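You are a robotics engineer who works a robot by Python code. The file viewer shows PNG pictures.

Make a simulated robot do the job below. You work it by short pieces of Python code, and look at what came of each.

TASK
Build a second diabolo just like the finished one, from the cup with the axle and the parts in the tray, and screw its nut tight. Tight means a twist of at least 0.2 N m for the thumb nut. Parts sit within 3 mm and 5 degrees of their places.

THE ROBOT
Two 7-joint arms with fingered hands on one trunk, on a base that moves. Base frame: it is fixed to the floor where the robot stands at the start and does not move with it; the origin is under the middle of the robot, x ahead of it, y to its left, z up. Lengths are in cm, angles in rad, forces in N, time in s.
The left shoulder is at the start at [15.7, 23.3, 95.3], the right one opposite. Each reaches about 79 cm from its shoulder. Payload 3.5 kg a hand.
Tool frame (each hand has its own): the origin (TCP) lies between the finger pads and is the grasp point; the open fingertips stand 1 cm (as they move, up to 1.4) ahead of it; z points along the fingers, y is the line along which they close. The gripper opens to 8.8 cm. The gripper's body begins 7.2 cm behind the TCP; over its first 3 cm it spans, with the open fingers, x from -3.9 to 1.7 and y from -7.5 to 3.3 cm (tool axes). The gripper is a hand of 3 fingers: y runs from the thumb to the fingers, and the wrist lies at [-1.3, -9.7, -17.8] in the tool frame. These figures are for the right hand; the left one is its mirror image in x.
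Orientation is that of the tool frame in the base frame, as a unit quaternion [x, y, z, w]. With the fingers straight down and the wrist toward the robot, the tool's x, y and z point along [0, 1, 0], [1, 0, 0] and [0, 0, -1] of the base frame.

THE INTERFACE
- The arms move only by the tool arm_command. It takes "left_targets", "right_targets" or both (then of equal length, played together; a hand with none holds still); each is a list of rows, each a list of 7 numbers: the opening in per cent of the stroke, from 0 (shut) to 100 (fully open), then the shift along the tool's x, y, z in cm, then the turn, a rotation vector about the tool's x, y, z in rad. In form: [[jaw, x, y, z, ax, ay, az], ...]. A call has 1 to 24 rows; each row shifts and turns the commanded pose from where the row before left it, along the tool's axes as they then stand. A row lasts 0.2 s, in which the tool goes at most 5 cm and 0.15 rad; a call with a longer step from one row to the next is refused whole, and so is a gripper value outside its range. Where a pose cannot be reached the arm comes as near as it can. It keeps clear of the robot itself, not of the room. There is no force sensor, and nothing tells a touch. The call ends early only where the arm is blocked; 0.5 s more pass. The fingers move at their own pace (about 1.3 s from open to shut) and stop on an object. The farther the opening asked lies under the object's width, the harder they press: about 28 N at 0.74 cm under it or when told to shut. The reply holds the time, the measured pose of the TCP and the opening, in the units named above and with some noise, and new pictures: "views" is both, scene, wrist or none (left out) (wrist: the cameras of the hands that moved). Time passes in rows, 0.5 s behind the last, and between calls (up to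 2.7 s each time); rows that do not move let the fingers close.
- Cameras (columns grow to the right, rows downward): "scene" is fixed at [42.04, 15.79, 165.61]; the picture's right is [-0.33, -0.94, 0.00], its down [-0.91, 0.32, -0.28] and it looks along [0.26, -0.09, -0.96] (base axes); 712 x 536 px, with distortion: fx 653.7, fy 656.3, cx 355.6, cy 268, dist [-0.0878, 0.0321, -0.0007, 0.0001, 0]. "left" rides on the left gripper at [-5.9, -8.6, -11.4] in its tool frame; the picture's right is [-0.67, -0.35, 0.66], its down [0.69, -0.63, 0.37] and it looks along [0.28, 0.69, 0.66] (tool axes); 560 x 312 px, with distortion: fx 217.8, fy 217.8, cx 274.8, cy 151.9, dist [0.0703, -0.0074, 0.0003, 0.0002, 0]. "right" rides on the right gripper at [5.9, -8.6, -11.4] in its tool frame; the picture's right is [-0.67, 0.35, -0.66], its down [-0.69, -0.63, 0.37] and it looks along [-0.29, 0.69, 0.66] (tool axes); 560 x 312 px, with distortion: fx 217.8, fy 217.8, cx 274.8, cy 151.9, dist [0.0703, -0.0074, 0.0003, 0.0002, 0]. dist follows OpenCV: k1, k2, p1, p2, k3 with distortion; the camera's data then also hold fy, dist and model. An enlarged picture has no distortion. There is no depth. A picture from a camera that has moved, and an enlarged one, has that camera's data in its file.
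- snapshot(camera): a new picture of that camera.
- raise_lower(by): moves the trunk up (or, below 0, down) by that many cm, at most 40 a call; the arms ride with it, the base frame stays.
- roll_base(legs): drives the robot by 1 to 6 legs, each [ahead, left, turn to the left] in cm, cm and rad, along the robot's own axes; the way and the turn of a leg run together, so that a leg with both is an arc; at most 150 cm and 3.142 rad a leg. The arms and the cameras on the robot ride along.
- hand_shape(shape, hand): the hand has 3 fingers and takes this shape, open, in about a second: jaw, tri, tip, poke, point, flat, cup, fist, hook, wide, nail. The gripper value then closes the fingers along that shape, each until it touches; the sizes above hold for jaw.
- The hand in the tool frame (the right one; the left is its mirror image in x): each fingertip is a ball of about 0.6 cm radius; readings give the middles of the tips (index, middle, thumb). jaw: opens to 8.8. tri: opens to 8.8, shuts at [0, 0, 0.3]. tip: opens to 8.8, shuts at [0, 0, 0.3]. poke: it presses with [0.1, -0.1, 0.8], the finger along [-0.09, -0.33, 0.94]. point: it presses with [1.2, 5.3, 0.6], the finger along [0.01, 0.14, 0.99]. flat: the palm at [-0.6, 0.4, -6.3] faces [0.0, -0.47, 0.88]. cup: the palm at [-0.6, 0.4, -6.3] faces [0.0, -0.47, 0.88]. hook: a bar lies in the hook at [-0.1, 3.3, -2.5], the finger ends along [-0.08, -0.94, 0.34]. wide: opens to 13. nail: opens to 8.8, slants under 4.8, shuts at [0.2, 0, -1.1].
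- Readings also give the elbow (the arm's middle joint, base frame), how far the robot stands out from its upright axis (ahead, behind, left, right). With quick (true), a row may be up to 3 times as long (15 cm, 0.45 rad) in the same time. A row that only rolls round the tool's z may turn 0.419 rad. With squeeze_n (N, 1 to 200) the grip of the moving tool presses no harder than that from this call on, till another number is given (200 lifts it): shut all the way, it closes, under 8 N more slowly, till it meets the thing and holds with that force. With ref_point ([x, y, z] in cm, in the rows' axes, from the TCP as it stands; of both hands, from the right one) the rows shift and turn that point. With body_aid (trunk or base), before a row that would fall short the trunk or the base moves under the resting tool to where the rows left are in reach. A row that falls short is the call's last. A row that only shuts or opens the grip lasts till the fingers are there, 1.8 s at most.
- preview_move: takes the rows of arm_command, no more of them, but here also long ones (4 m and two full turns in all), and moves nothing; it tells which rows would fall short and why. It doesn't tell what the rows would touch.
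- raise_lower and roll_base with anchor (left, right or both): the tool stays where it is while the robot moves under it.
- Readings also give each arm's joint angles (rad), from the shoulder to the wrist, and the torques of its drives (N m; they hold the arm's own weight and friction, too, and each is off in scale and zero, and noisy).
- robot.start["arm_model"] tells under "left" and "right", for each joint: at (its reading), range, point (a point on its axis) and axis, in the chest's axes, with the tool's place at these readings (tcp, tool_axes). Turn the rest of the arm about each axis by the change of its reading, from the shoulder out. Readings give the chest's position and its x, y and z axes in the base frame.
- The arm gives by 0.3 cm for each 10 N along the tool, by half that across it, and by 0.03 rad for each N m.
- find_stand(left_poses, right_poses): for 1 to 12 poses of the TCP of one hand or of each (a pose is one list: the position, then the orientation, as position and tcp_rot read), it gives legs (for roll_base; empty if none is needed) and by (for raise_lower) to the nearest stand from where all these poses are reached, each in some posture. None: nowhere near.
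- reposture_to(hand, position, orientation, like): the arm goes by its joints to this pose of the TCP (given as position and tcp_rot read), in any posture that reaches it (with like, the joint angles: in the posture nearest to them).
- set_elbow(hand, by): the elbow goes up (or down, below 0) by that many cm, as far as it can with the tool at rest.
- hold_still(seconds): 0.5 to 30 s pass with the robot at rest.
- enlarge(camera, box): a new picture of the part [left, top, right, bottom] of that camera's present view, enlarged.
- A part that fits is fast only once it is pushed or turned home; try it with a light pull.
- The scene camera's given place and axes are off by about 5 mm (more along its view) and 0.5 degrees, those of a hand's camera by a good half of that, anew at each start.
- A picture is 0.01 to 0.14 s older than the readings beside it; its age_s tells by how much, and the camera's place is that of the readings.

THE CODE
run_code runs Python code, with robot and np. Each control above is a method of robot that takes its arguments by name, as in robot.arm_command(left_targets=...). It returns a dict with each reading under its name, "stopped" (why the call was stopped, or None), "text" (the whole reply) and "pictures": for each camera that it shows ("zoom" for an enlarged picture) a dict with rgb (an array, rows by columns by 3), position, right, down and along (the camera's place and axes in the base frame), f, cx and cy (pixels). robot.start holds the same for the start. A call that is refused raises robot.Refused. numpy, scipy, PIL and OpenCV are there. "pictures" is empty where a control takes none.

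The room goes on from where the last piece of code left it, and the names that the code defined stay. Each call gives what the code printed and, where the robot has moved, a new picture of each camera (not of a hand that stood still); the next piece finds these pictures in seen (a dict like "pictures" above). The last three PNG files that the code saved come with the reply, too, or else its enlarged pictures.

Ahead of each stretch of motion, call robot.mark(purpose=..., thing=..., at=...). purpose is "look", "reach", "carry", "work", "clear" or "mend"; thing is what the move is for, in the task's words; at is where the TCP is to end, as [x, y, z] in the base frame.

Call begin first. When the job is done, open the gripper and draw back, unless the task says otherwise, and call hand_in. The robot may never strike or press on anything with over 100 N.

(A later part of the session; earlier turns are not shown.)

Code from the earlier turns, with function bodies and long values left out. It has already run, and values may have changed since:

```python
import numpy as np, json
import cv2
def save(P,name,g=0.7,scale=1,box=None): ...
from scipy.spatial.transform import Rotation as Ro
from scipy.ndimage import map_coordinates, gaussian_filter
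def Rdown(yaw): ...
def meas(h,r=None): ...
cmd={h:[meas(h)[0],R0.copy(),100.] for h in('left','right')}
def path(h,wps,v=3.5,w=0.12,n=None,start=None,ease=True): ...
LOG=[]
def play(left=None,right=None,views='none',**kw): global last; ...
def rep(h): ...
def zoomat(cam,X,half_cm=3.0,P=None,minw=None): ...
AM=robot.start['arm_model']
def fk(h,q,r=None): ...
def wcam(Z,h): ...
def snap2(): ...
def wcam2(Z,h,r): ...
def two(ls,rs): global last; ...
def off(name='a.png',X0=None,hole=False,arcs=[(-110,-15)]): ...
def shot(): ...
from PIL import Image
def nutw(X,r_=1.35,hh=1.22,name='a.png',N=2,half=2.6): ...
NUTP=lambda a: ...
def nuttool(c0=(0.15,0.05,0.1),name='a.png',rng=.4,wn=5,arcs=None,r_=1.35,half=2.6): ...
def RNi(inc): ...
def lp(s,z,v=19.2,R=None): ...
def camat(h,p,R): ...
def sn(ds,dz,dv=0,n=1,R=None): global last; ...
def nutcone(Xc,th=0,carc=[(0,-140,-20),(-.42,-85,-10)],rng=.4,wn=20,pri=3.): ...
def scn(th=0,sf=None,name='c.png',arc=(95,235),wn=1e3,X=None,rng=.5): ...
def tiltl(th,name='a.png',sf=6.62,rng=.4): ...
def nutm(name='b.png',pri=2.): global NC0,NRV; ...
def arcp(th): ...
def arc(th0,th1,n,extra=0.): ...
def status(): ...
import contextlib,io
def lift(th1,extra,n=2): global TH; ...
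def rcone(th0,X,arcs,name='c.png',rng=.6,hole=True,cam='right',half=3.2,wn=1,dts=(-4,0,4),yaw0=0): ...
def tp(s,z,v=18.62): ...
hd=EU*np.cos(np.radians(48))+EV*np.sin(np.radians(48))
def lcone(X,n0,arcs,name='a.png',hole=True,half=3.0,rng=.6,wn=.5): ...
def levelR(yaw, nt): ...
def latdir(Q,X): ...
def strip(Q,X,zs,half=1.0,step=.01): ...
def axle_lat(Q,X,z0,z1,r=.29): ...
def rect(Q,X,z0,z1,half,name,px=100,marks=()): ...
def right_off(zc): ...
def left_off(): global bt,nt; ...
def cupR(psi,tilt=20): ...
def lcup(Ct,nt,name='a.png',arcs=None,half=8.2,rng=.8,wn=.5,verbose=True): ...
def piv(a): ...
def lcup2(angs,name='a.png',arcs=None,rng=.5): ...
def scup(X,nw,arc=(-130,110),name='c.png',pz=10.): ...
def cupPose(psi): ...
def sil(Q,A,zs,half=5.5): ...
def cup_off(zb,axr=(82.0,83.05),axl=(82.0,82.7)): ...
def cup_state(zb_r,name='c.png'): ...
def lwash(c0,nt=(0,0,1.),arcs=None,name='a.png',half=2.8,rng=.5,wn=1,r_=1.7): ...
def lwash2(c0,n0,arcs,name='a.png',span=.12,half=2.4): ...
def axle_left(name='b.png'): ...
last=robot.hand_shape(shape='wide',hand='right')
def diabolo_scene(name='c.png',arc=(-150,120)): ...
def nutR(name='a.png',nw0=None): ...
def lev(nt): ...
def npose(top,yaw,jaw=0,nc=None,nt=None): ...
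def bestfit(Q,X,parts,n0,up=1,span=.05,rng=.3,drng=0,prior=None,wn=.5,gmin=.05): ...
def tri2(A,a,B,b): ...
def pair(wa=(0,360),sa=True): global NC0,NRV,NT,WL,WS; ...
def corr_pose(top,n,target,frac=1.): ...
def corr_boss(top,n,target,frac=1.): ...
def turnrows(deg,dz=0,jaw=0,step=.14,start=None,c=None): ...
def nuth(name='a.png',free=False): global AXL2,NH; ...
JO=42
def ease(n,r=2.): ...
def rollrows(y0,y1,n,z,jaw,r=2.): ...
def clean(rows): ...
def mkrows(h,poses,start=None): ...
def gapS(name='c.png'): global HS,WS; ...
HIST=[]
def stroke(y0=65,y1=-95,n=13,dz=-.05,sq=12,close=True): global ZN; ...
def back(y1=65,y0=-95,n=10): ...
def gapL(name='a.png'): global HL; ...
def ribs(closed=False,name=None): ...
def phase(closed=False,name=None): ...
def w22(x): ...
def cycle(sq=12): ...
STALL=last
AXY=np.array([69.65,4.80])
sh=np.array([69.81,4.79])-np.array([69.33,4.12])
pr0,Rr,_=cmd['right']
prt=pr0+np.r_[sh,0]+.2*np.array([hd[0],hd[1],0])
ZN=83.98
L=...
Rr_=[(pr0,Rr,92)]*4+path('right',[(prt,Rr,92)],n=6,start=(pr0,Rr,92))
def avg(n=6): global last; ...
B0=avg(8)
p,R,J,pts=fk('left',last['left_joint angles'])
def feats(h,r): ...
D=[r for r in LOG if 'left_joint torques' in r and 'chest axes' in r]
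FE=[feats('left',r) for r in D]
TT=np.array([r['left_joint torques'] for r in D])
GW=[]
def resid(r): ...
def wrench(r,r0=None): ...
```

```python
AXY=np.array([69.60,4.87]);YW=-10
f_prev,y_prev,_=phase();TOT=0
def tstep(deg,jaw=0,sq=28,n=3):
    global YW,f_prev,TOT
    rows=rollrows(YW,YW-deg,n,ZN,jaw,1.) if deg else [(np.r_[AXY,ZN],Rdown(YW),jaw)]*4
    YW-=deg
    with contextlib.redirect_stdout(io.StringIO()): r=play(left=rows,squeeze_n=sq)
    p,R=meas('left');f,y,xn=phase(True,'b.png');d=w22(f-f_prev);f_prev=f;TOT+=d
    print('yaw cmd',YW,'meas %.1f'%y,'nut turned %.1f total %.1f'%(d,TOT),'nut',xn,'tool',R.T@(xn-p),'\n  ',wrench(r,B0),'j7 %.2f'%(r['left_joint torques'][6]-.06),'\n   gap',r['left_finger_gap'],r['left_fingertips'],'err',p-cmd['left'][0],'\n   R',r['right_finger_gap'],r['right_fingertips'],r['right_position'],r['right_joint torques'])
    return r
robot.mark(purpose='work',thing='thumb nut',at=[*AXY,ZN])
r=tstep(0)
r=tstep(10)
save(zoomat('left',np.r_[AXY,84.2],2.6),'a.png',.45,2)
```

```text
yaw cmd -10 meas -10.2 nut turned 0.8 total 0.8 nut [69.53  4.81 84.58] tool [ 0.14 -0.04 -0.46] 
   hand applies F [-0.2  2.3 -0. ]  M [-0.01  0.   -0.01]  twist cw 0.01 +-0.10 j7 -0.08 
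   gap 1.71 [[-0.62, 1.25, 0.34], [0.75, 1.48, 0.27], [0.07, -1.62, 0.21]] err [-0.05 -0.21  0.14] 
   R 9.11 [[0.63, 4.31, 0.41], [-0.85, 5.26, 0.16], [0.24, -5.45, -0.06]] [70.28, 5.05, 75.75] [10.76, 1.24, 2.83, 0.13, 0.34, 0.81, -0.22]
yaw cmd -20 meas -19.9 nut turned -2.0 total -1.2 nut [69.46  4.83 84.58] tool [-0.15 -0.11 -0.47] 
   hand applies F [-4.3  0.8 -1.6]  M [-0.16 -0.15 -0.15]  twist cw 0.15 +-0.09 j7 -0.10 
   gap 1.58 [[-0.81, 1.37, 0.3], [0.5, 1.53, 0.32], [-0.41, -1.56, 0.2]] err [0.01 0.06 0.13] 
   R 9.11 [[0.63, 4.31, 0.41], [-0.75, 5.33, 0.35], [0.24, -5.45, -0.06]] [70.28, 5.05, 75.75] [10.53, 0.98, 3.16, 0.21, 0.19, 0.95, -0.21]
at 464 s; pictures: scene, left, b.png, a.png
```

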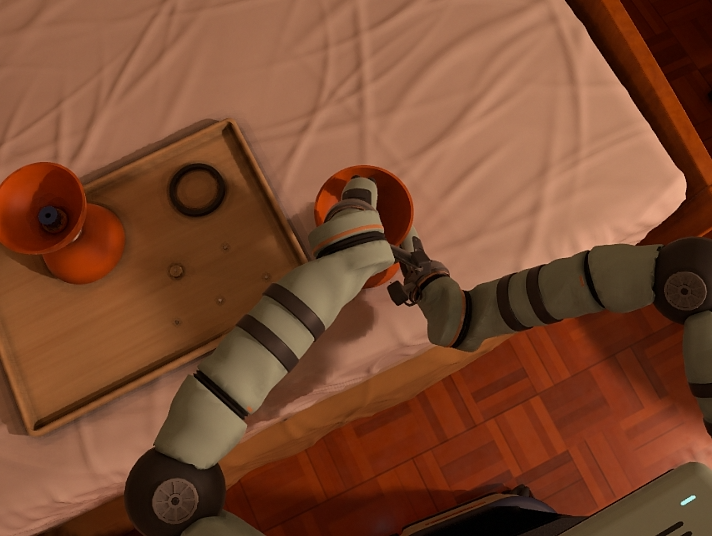

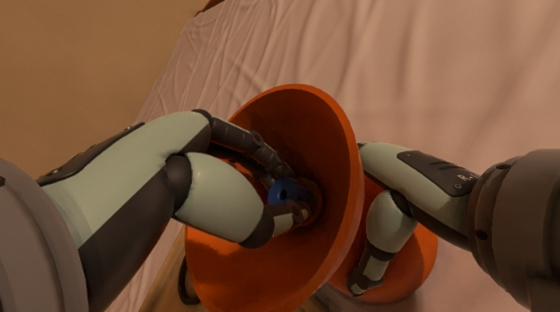

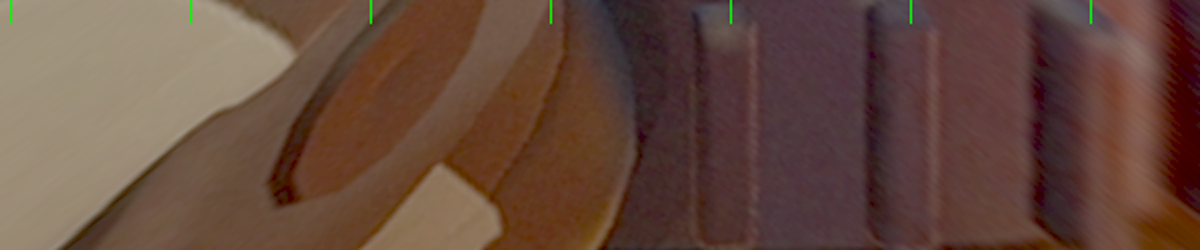

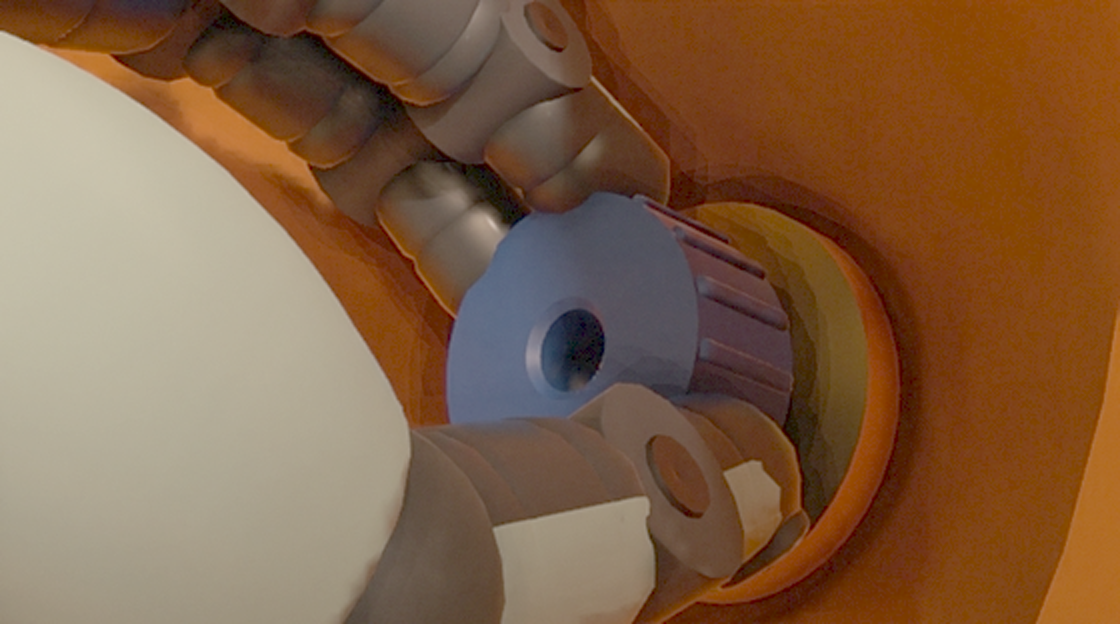

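```python
r=tstep(10)
save(zoomat('left',np.r_[AXY,84.2],2.6),'a.png',.45,2)
```

```text
yaw cmd -30 meas -29.6 nut turned -6.2 total -7.4 nut [69.46  4.82 84.59] tool [-0.11 -0.13 -0.5 ] 
   hand applies F [-3.5  1.8 -0.5]  M [-0.18  0.06 -0.25]  twist cw 0.25 +-0.09 j7 -0.13 
   gap 1.59 [[-0.67, 1.34, 0.39], [0.5, 1.53, 0.32], [-0.41, -1.56, 0.2]] err [ 0.03 -0.02  0.11] 
   R 9.11 [[0.66, 4.27, 0.51], [-0.79, 5.27, 0.32], [0.24, -5.45, -0.06]] [70.29, 5.05, 75.75] [10.36, 1.06, 3.01, -0.09, 0.32, 0.83, -0.2]
at 465 s; pictures: scene, left, b.png, a.png
```

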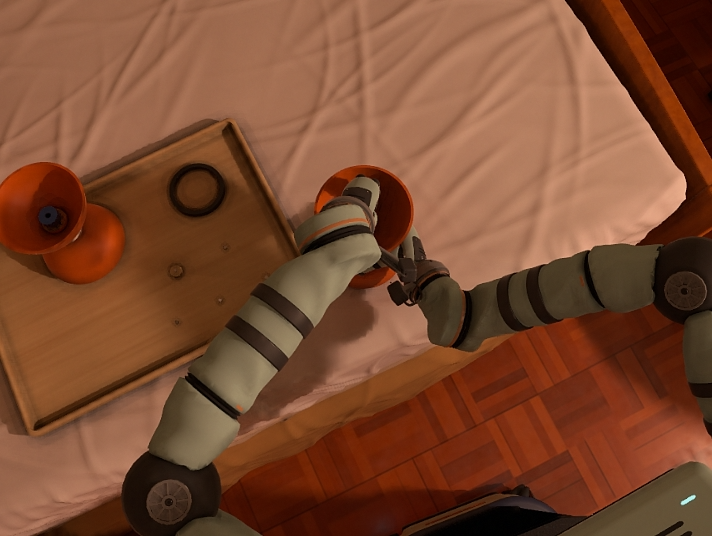

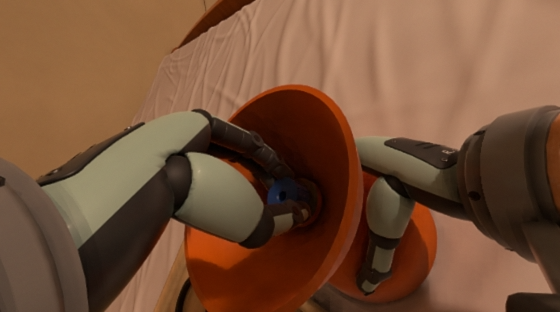

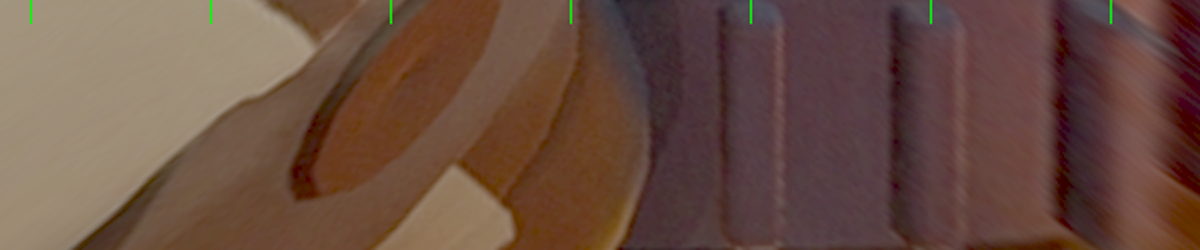

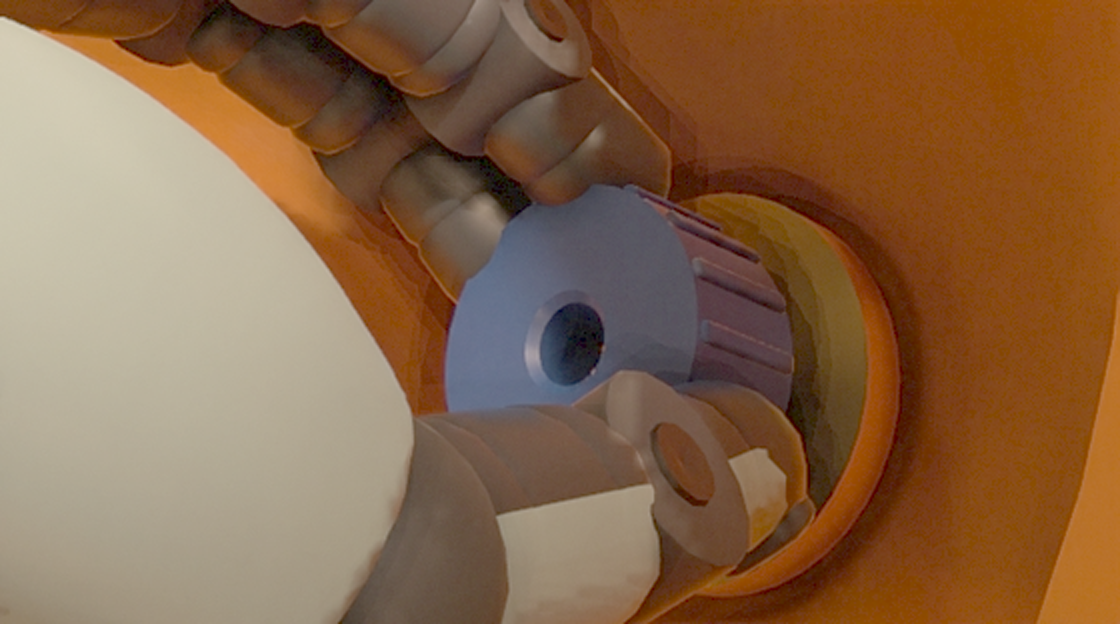

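```python
r=tstep(12)
save(zoomat('left',np.r_[AXY,84.2],2.6),'a.png',.45,2)
```

```text
yaw cmd -42 meas -41.8 nut turned 10.3 total 2.9 nut [69.48  4.81 84.53] tool [-0.15 -0.09 -0.43] 
   hand applies F [0.5 1.2 1.1]  M [-0.01 -0.12 -0.19]  twist cw 0.19 +-0.10 j7 -0.23 
   gap 1.58 [[-0.9, 1.28, 0.23], [0.5, 1.53, 0.32], [-0.41, -1.56, 0.2]] err [ 0.04 -0.01  0.12] 
   R 9.11 [[0.66, 4.27, 0.51], [-0.79, 5.27, 0.32], [0.24, -5.45, -0.06]] [70.28, 5.05, 75.75] [10.99, 1.08, 3.19, 0.63, 0.34, 0.89, -0.21]
at 466 s; pictures: scene, left, b.png, a.png
```

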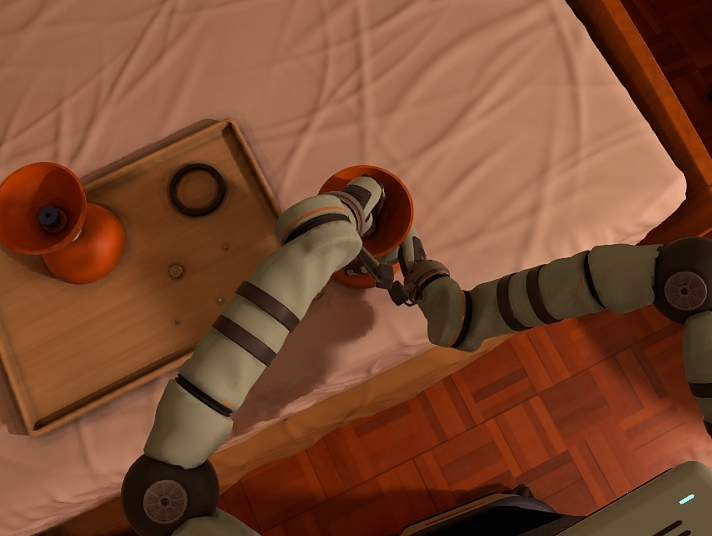

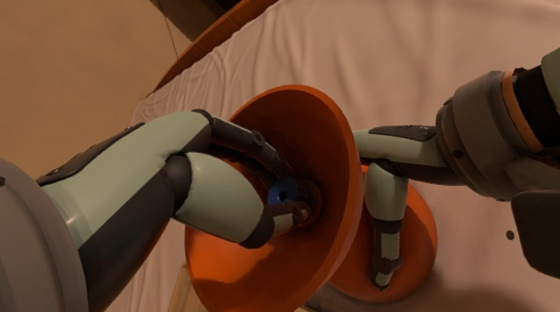

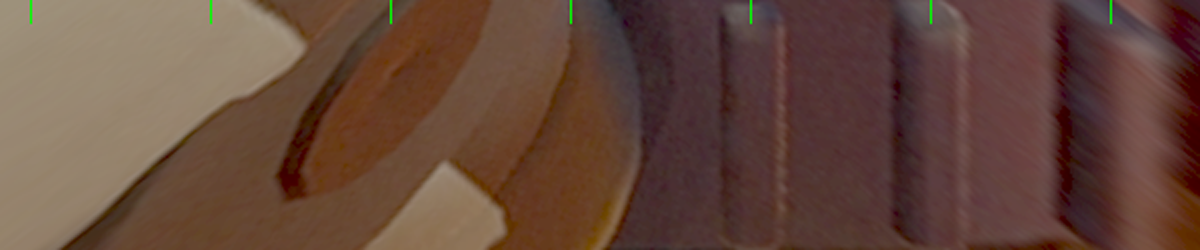

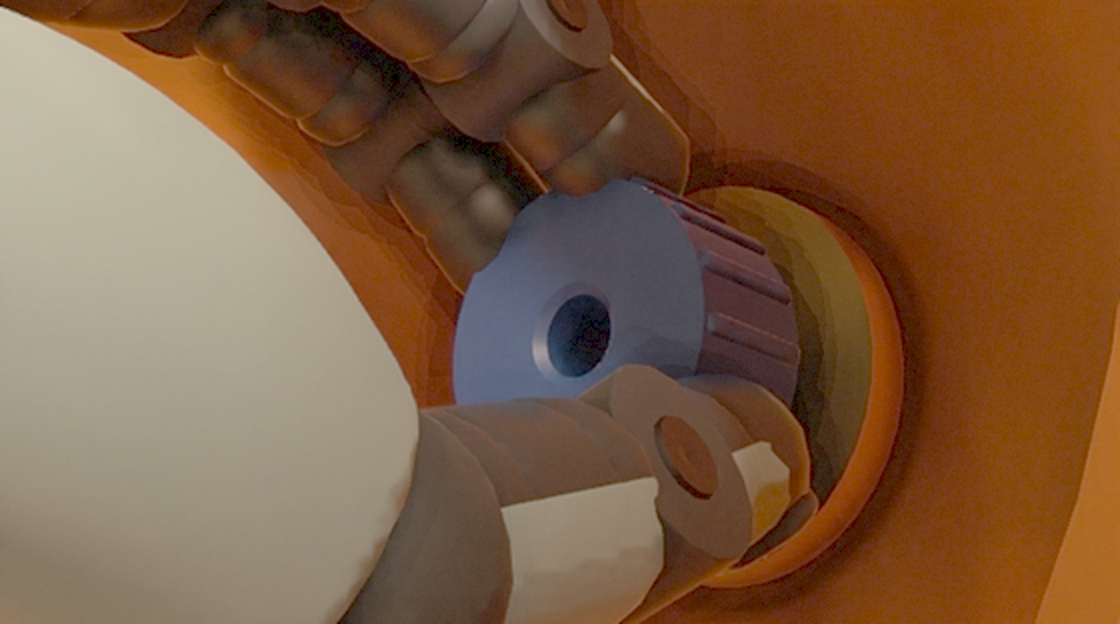

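```python
def hp(rgb,s1=1.2,s2=12,k=9):
    g=np.log(rgb.astype(float).sum(-1)+10);h=gaussian_filter(g,s1)-gaussian_filter(g,s2);return np.clip(128+h*k*255,0,255).astype(np.uint8)
def rshot(X,half,N=4):
    P=robot.snapshot(camera='right')['pictures']['right'];Zs=[zoomat('right',X,half,P=P) for i in range(N)];return np.mean([z['rgb'] for z in Zs],0),Zs[0]
A1,ZA=rshot(np.array([69.0,3.4,78.3]),2.6)
save(A1.astype(np.uint8),'a.png',.6,2);Image.fromarray(cv2.resize(hp(A1),None,fx=2,fy=2)).save('b.png')
```

```text
at 466 s; pictures: a.png, b.png
```

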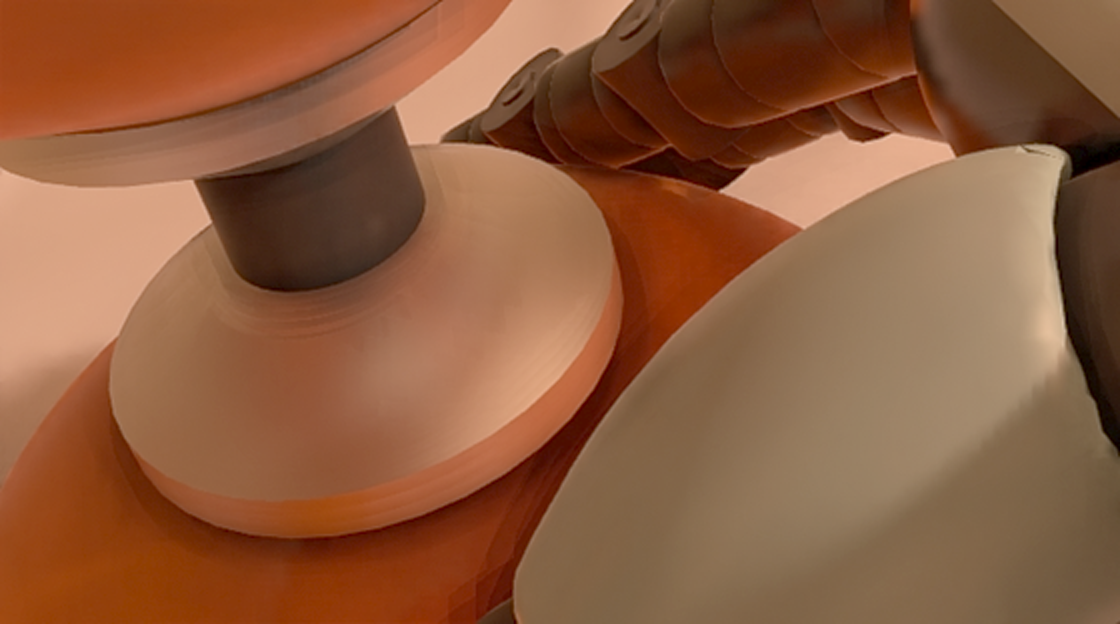

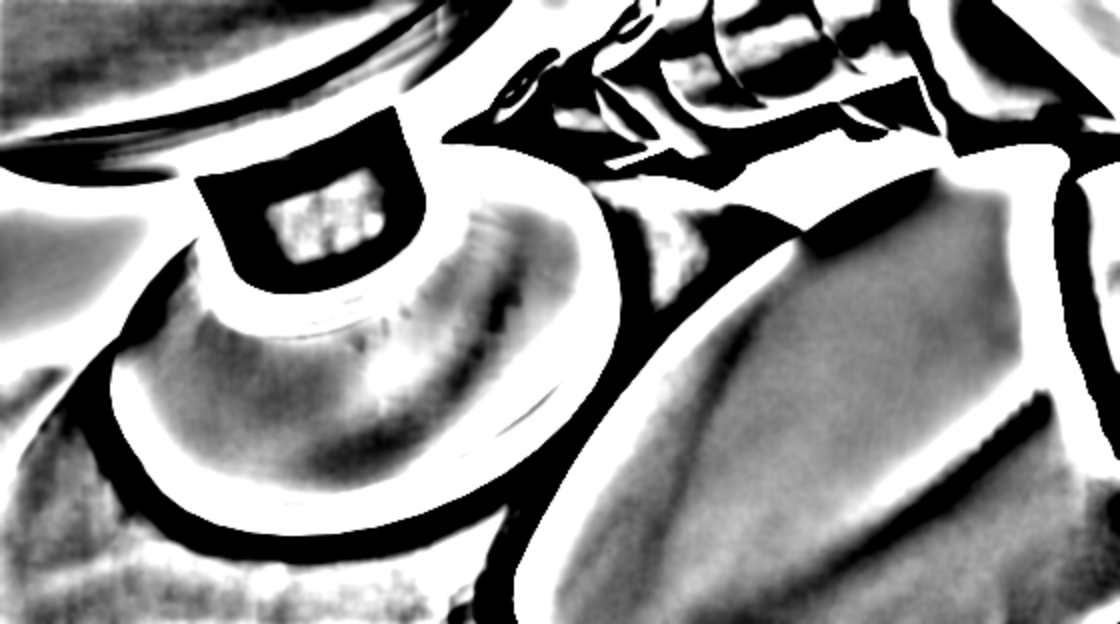

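```python
def rbox(box,N=8): return np.mean([robot.enlarge(camera='right',box=box)['pictures']['zoom']['rgb'] for i in range(N)],0)
BX=[190,180,290,236];C1=rbox(BX);BX2=[295,240,395,296];C2=rbox(BX2)
A1=rbox([215,125,310,200])
r=tstep(14,n=4)
D1=rbox(BX);D2=rbox(BX2);A2=rbox([215,125,310,200])
Image.fromarray(np.vstack([np.hstack([hp(C1,1,6,25),hp(C2,1,6,25)]),np.hstack([hp(D1,1,6,25),hp(D2,1,6,25)])])).save('a.png')
save(np.hstack([A1,A2]).astype(np.uint8),'c.png',.6,1.5)
```

```text
yaw cmd -56 meas -55.6 nut turned 8.8 total 11.7 nut [69.44  4.84 84.64] tool [-0.1  -0.1  -0.55] 
   hand applies F [ 1.3 -1.4 -0.4]  M [-0.01  0.17 -0.38]  twist cw 0.38 +-0.11 j7 -0.21 
   gap 1.59 [[-0.81, 1.36, 0.27], [0.5, 1.53, 0.32], [-0.21, -1.62, 0.17]] err [-0.02 -0.06  0.11] 
   R 9.1 [[0.66, 4.27, 0.51], [-0.79, 5.27, 0.32], [0.24, -5.45, -0.06]] [70.28, 5.07, 75.78] [10.12, 0.16, 3.54, 0.21, 0.14, 1.1, -0.16]
at 468 s; pictures: scene, left, b.png, a.png, c.png
```

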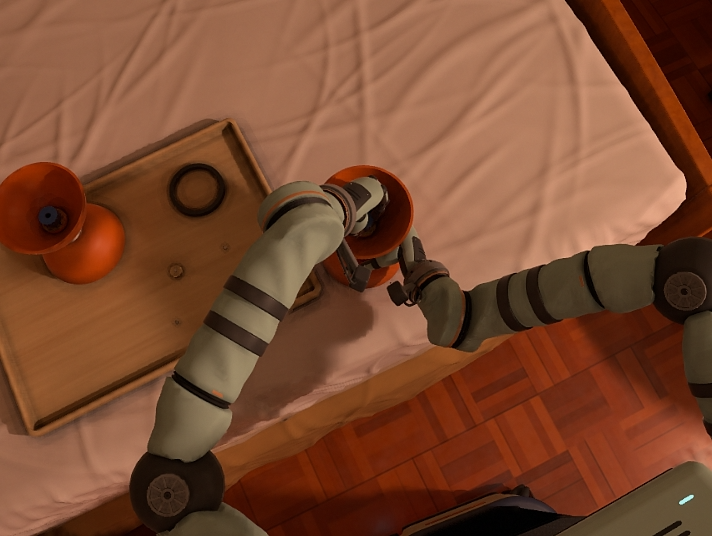

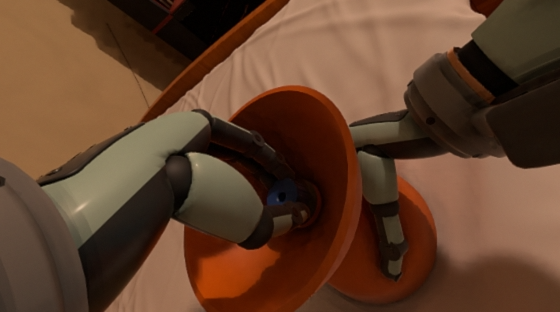

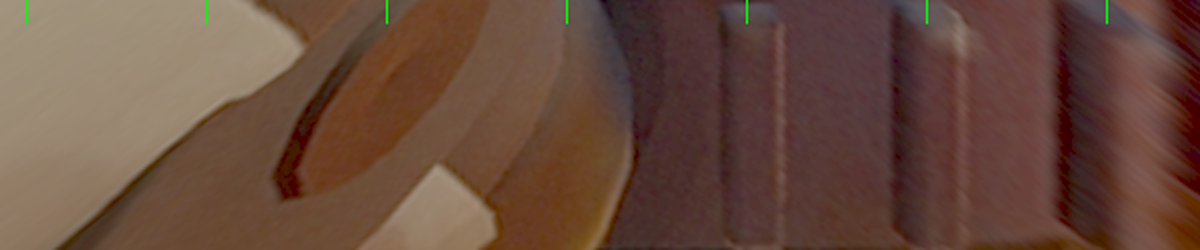

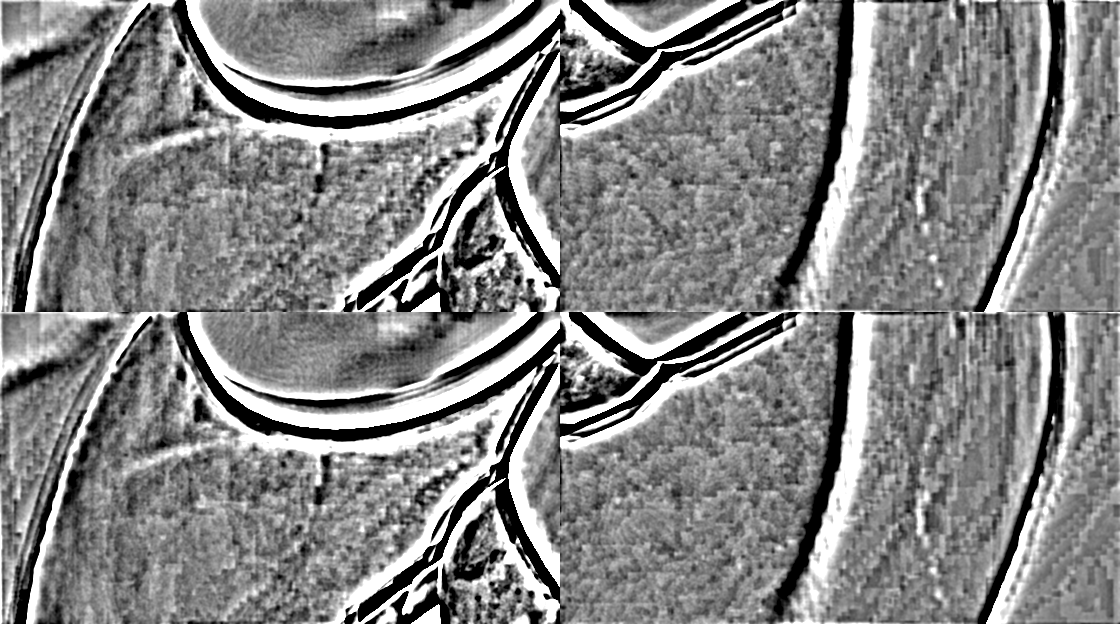

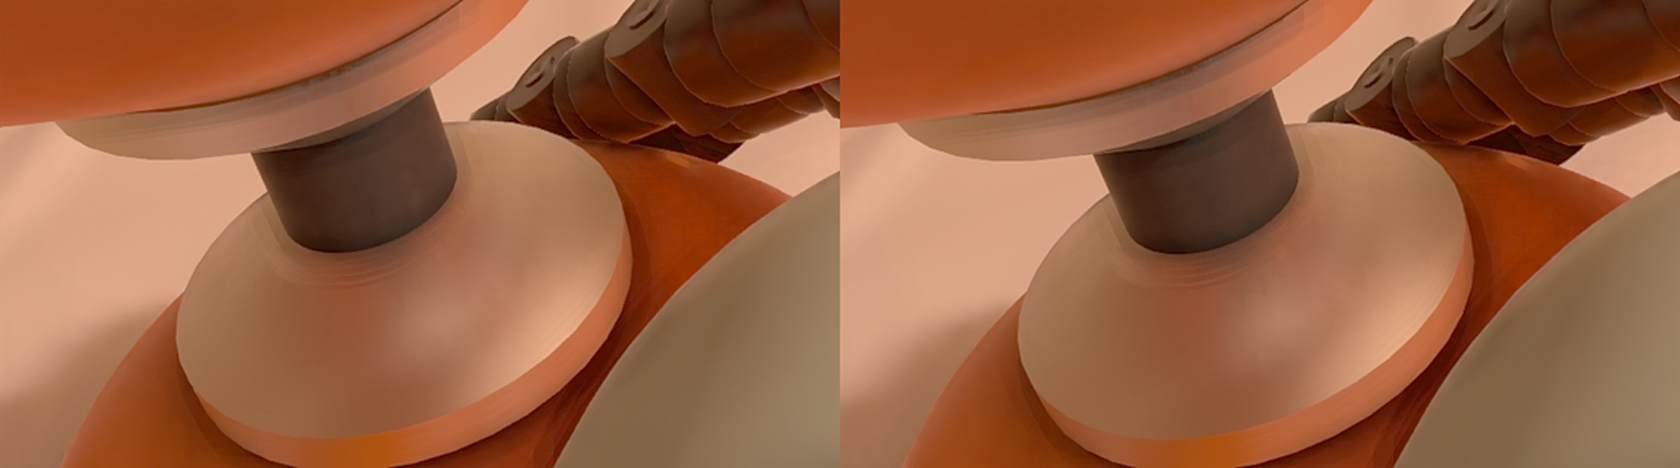

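```python
r=tstep(18,n=4)
E1=rbox(BX)
Image.fromarray(np.vstack([hp(D1,1,6,25),hp(E1,1,6,25)])).save('a.png')
save(zoomat('left',np.r_[AXY,84.2],2.6),'c.png',.45,2)
```

```text
yaw cmd -74 meas -74.0 nut turned -1.0 total 10.7 nut [70.01  5.08 84.77] tool [ 0.92 -0.12 -0.53] 
   hand applies F [12.1 -1.7 -4.5]  M [-0.13  0.14 -0.27]  twist cw 0.27 +-0.13 j7 -0.43 
   gap 1.47 [[-0.61, 0.41, 0.0], [0.3, 1.5, 0.34], [0.16, -1.29, 0.11]] err [-0.44 -0.16  0.27] 
   R 9.11 [[0.66, 4.27, 0.51], [-0.86, 5.19, 0.2], [0.69, -5.59, -0.13]] [70.42, 5.25, 75.84] [8.49, -0.99, 2.73, 3.28, 0.43, 1.62, -0.5]
at 469 s; pictures: scene, left, b.png, a.png, c.png
```

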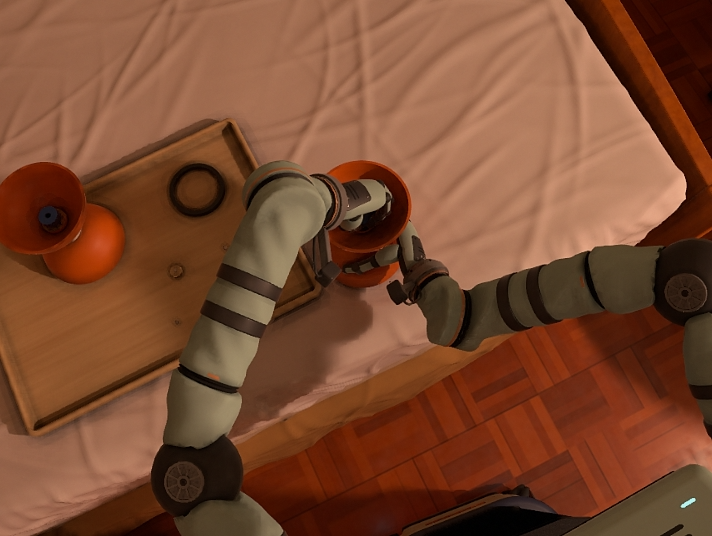

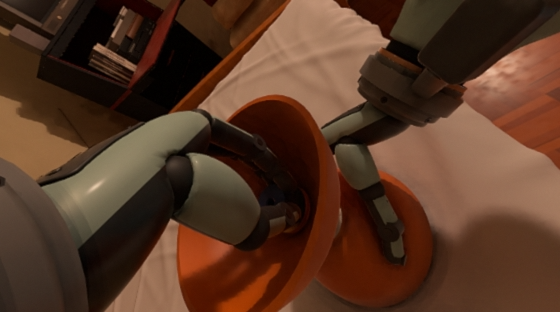

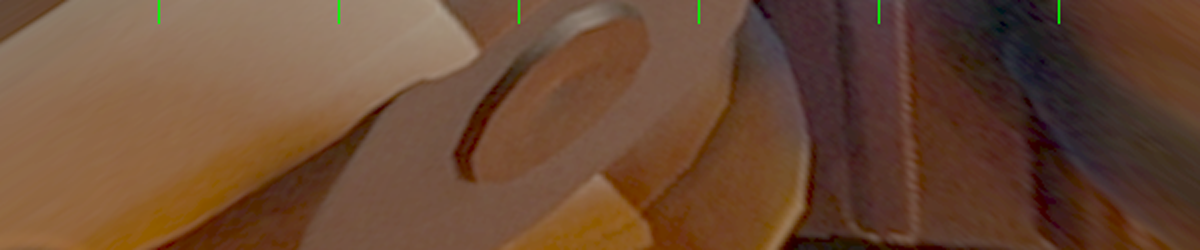

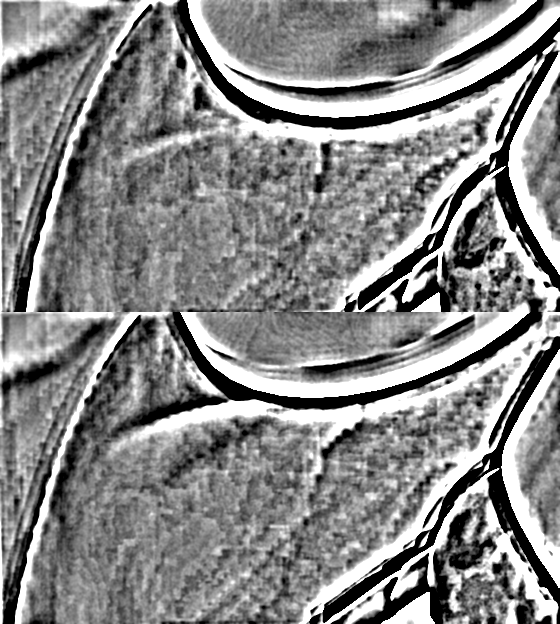

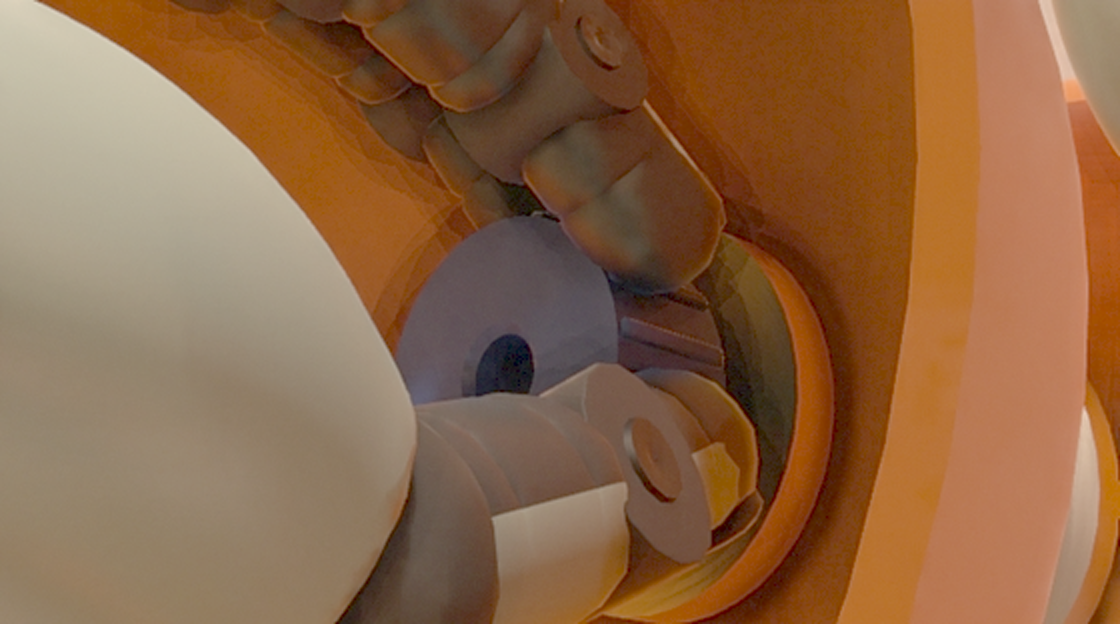

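```python
SLIP=last
robot.mark(purpose='work',thing='thumb nut',at=[*AXY,ZN])
pc,Rc,j=cmd['left'];play(left=[(pc,Rc,JO)])
print(wrench(last,B0),last['left_joint torques']);print(last['right_finger_gap'],last['right_fingertips'],last['right_position'])
f,y,xn=phase(False,'b.png');print('phase now',f,'start 10.6; before last step',(10.6-33.3)%22.5,xn)
gapL();ds=diabolo_scene('c.png',arc=(-130,20))
F1=rbox(BX);Image.fromarray(np.vstack([hp(D1,1,6,25),hp(F1,1,6,25)])).save('c.png')
```

```text
left p [69.56  4.8  84.08] err [-0.04 -0.07  0.1 ] rot err deg [-0.26  0.2  -0.13] gap 3.83 
  tips [[-0.8, 2.51, 0.33], [0.68, 2.42, 0.32], [0.07, -2.58, 0.18]] 
  q [1.943, 0.796, -1.161, 1.101, 2.321, -1.391, -0.206] elbow [44.81, 31.38, 97.88]
hand applies F [-1.5  0.6 -0.2]  M [-0.09 -0.2   0.15]  twist cw -0.15 +-0.13 [15.35, 4.96, 5.43, 0.05, 0.27, 0.36, 0.1]
9.08 [[0.65, 4.27, 0.39], [-0.7, 5.21, 0.29], [0.2, -5.51, -0.07]] [70.28, 5.16, 75.71]
phase now 18.6 start 10.6; before last step 22.300000000000004 [69.5   4.97 84.57]
left: nut [69.5   4.97 84.58] over washer 1.687 side [0.01 0.01] tool [ 0.01 -0.18 -0.48] 0.25 inl 188 / 220  0.24 inl 60 / 69 
scene rim [69.79  4.86 87.85] [-0.06  0.12] 0.0 inl 189 / 189 sd [0.01 0.01 0.  ] [0.21 0.24]
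at 470 s; pictures: scene, left, b.png, a.png, c.png
```

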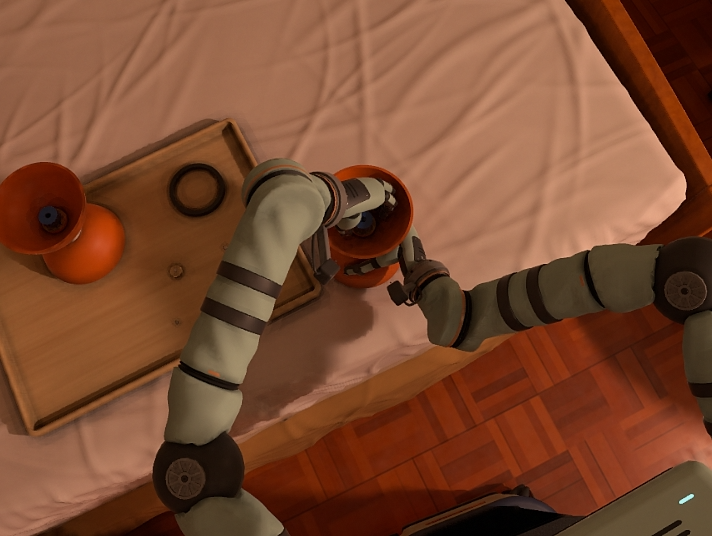

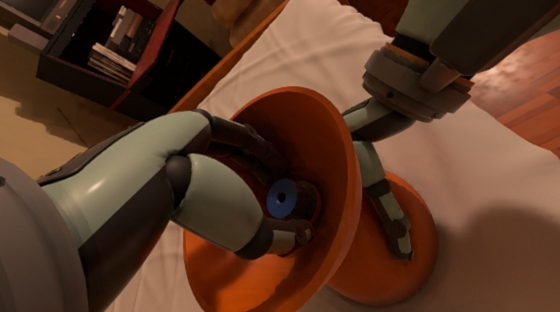

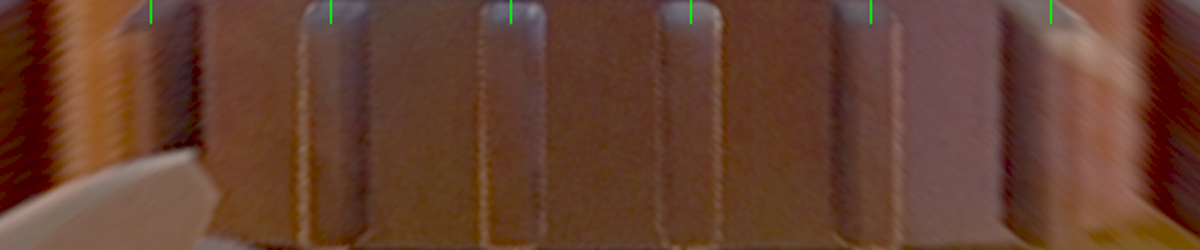

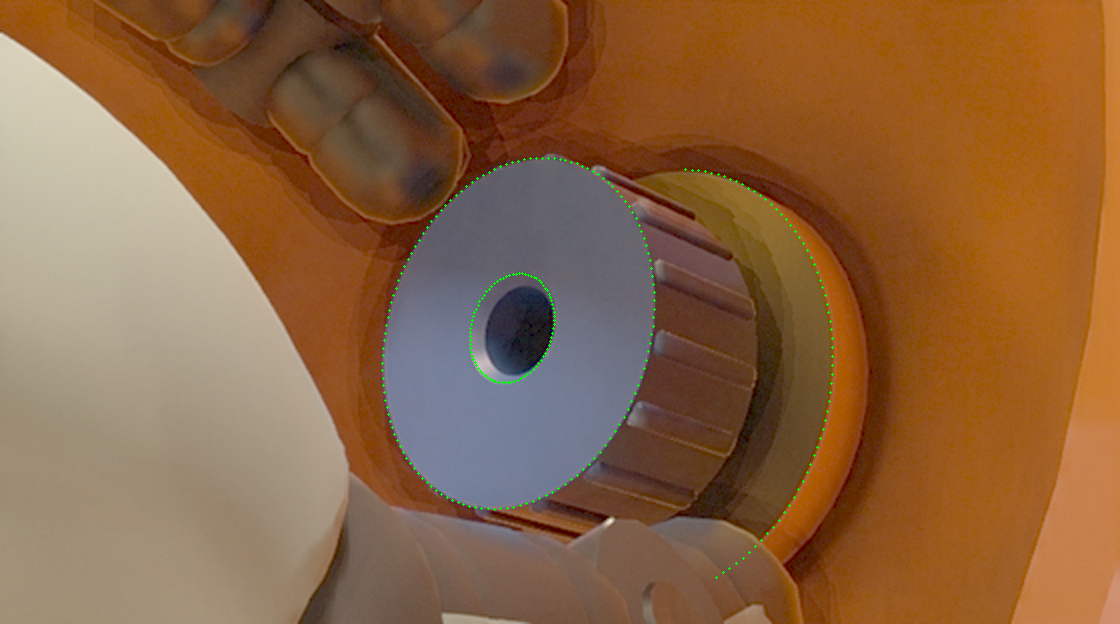

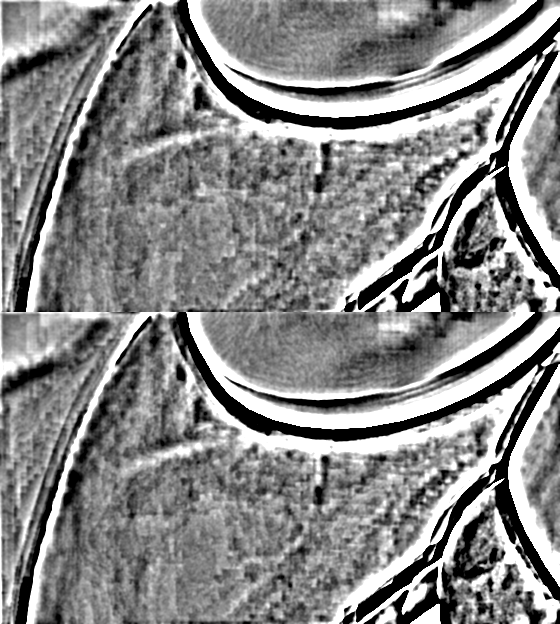

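```python
AXY=np.array([69.62,4.92]);ZN=83.92;BIAS=np.array([.25,-.05,0])
def tp(yaw,jaw): return (np.r_[AXY,ZN]+Rdown(yaw)@BIAS,Rdown(yaw),jaw)
YW=-24
rows=rollrows(-74,-24,5,83.98,JO,1.5)+[tp(-20,JO),tp(-22,JO),tp(-24,JO)]
rows=[(cmd['left'][0],r_[1],JO) for r_ in rows[:5]]+rows[5:]
robot.mark(purpose='work',thing='thumb nut',at=tp(YW,0)[0].tolist())
with contextlib.redirect_stdout(io.StringIO()): play(left=rows)
B1=avg(3);print(B1['left_joint torques'],resid(B1))
f_prev,y_,xn=phase();p,R=meas('left');print(f_prev,xn,R.T@(xn-p));TOT=0
def twist(r,r0):
    p,R,J,pts=fk('left',r['left_joint angles'],r);dt=resid(r)-resid(r0);J=J.copy();J[:3]/=100
    sg=np.array([.5,.5,.4,.25,.08,.08,.025]);pri=np.array([30,30,30,.05,.05,3.]);A=J.T/sg[:,None]
    C=np.linalg.inv(A.T@A+np.diag(1/pri**2));w=C@A.T@(dt/sg);return -w[5],np.sqrt(C[5,5]),R.T@w[:3]
print('free strokes',np.array([twist(h_[0],B0)[0] for h_ in HIST]))
print('earlier tightening',[np.round(twist(r_,B0)[0],2) for r_ in LOG[-8:-1]])
def tstep(deg,n=3,sq=200):
    global YW,f_prev,TOT
    rows=[tp(YW-deg*f,0) for f in ease(n,1.)] if deg else [tp(YW,0)]*n
    YW-=deg
    with contextlib.redirect_stdout(io.StringIO()): r=play(left=rows,squeeze_n=sq)
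    p,R=meas('left');f,y,xn=phase(True,'b.png');d=w22(f-f_prev+deg*.6)-deg*.6;f_prev=f;TOT+=d;t,s,F=twist(r,B1)
    print('yaw',YW,'nut turned %.1f total %.1f'%(d,TOT),'tool',R.T@(xn-p),'twist %.2f+-%.2f'%(t,s),'F tool',F.round(1),'j7',r['left_joint torques'][6],'\n   ',wrench(r,B1),'\n   gap',r['left_finger_gap'],r['left_fingertips'],'err',p-cmd['left'][0]);return r
r=tstep(0,n=8)
r=tstep(14,n=4)
save(zoomat('left',np.r_[AXY,84.2],2.6),'a.png',.45,2)
```

```text
[14.06  3.72  5.95 -1.75 -0.08  0.22  0.06] [ 0.68  0.49 -0.02 -0.05  0.03  0.04  0.02]
18.3 [69.53  4.9  84.56] [-0.39  0.02 -0.49]
free strokes [-0.02 -0.05  0.01  0.01  0.08  0.    0.03 -0.01 -0.01 -0.01 -0.01]
earlier tightening [np.float64(0.01), np.float64(0.11), np.float64(0.15), np.float64(0.24), np.float64(0.29), np.float64(0.18), np.float64(-0.05)]
yaw -24 nut turned -0.6 total -0.6 tool [-0.56 -0.19 -0.69] twist 0.04+-0.04 F tool [-3.7 -0.2  0.4] j7 0.14 
    hand applies F [-1.6 -3.1 -0.4]  M [-0.06  0.03 -0.07]  twist cw 0.07 +-0.09 
   gap 1.43 [[-0.75, 1.55, 0.29], [0.6, 1.26, 0.34], [0.0, -1.53, 0.24]] err [0.   0.04 0.16]
yaw -38 nut turned -0.5 total -1.1 tool [-0.92 -0.1  -0.72] twist 0.03+-0.04 F tool [-9.6 -1.9  1.6] j7 0.3 
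    hand applies F [-7.8 -6.  -1.8]  M [-0.12 -0.11 -0.03]  twist cw 0.03 +-0.09 
   gap 1.41 [[-0.62, 1.62, 0.26], [0.54, 1.24, 0.42], [-0.44, -1.6, 0.24]] err [0.17 0.43 0.11]
at 478 s; pictures: scene, left, b.png, a.png
```

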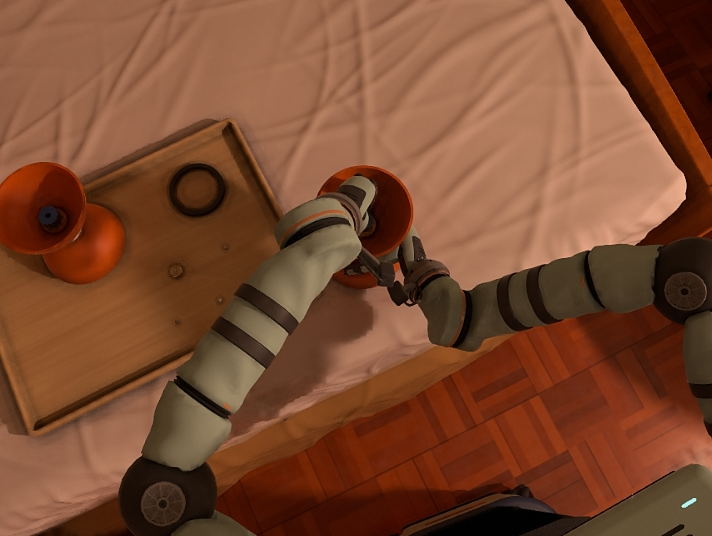

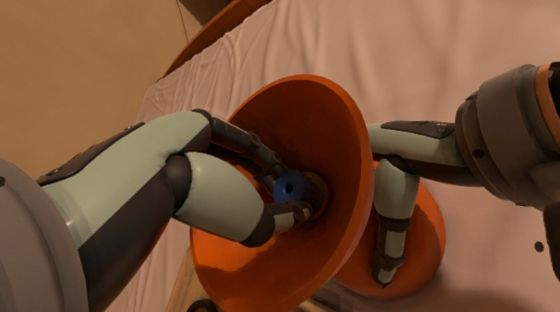

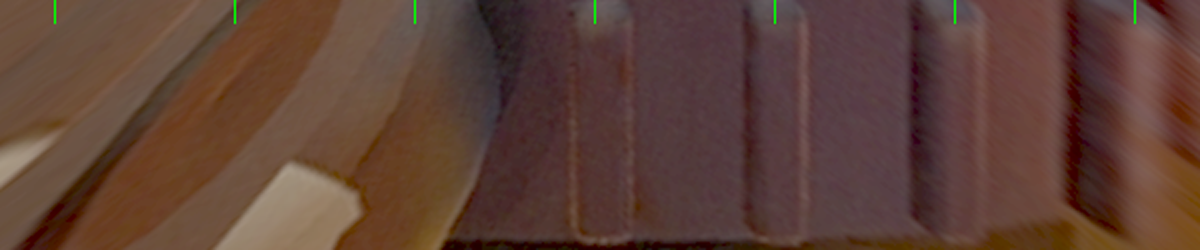

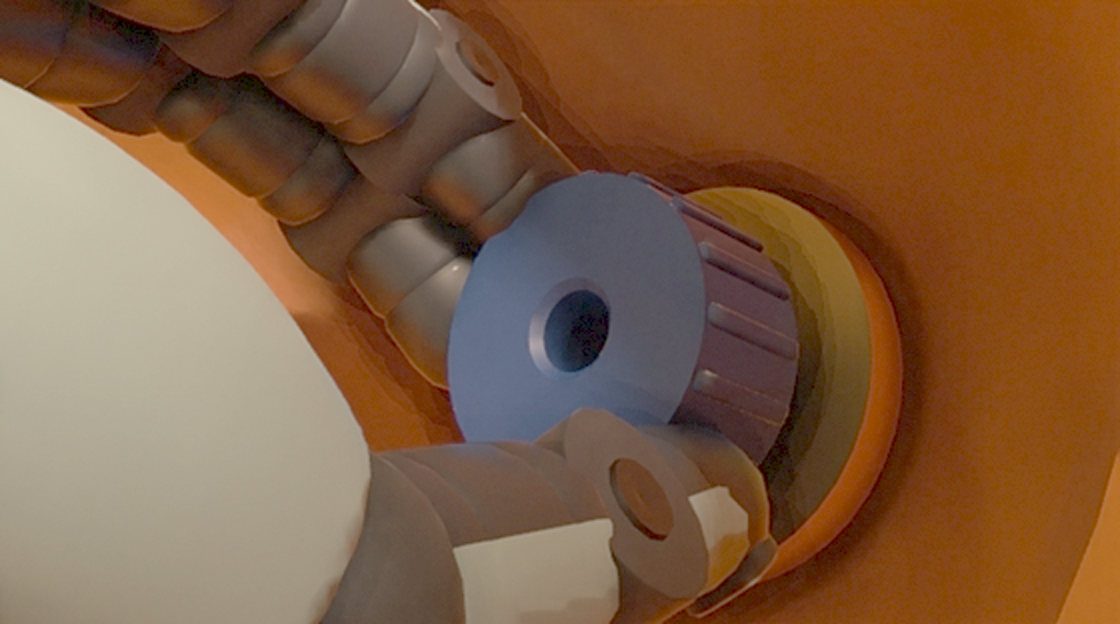

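```python
robot.mark(purpose='work',thing='thumb nut',at=[*AXY,ZN])
BIAS=np.array([-.15,-.05,0])
r=tstep(4,n=3)
save(zoomat('left',np.r_[AXY,84.2],2.6),'a.png',.45,2)
```

```text
yaw -42 nut turned 0.1 total -1.0 tool [-0.19  0.13 -0.47] twist 0.16+-0.04 F tool [-6.4  2.  -0.2] j7 0.15 
    hand applies F [-3.6 -5.2 -0.1]  M [-0.23 -0.18 -0.17]  twist cw 0.17 +-0.09 
   gap 1.43 [[-0.53, 1.59, 0.41], [1.04, 1.03, 0.37], [-0.15, -1.44, 0.21]] err [0.05 0.27 0.09]
at 479 s; pictures: scene, left, b.png, a.png
```

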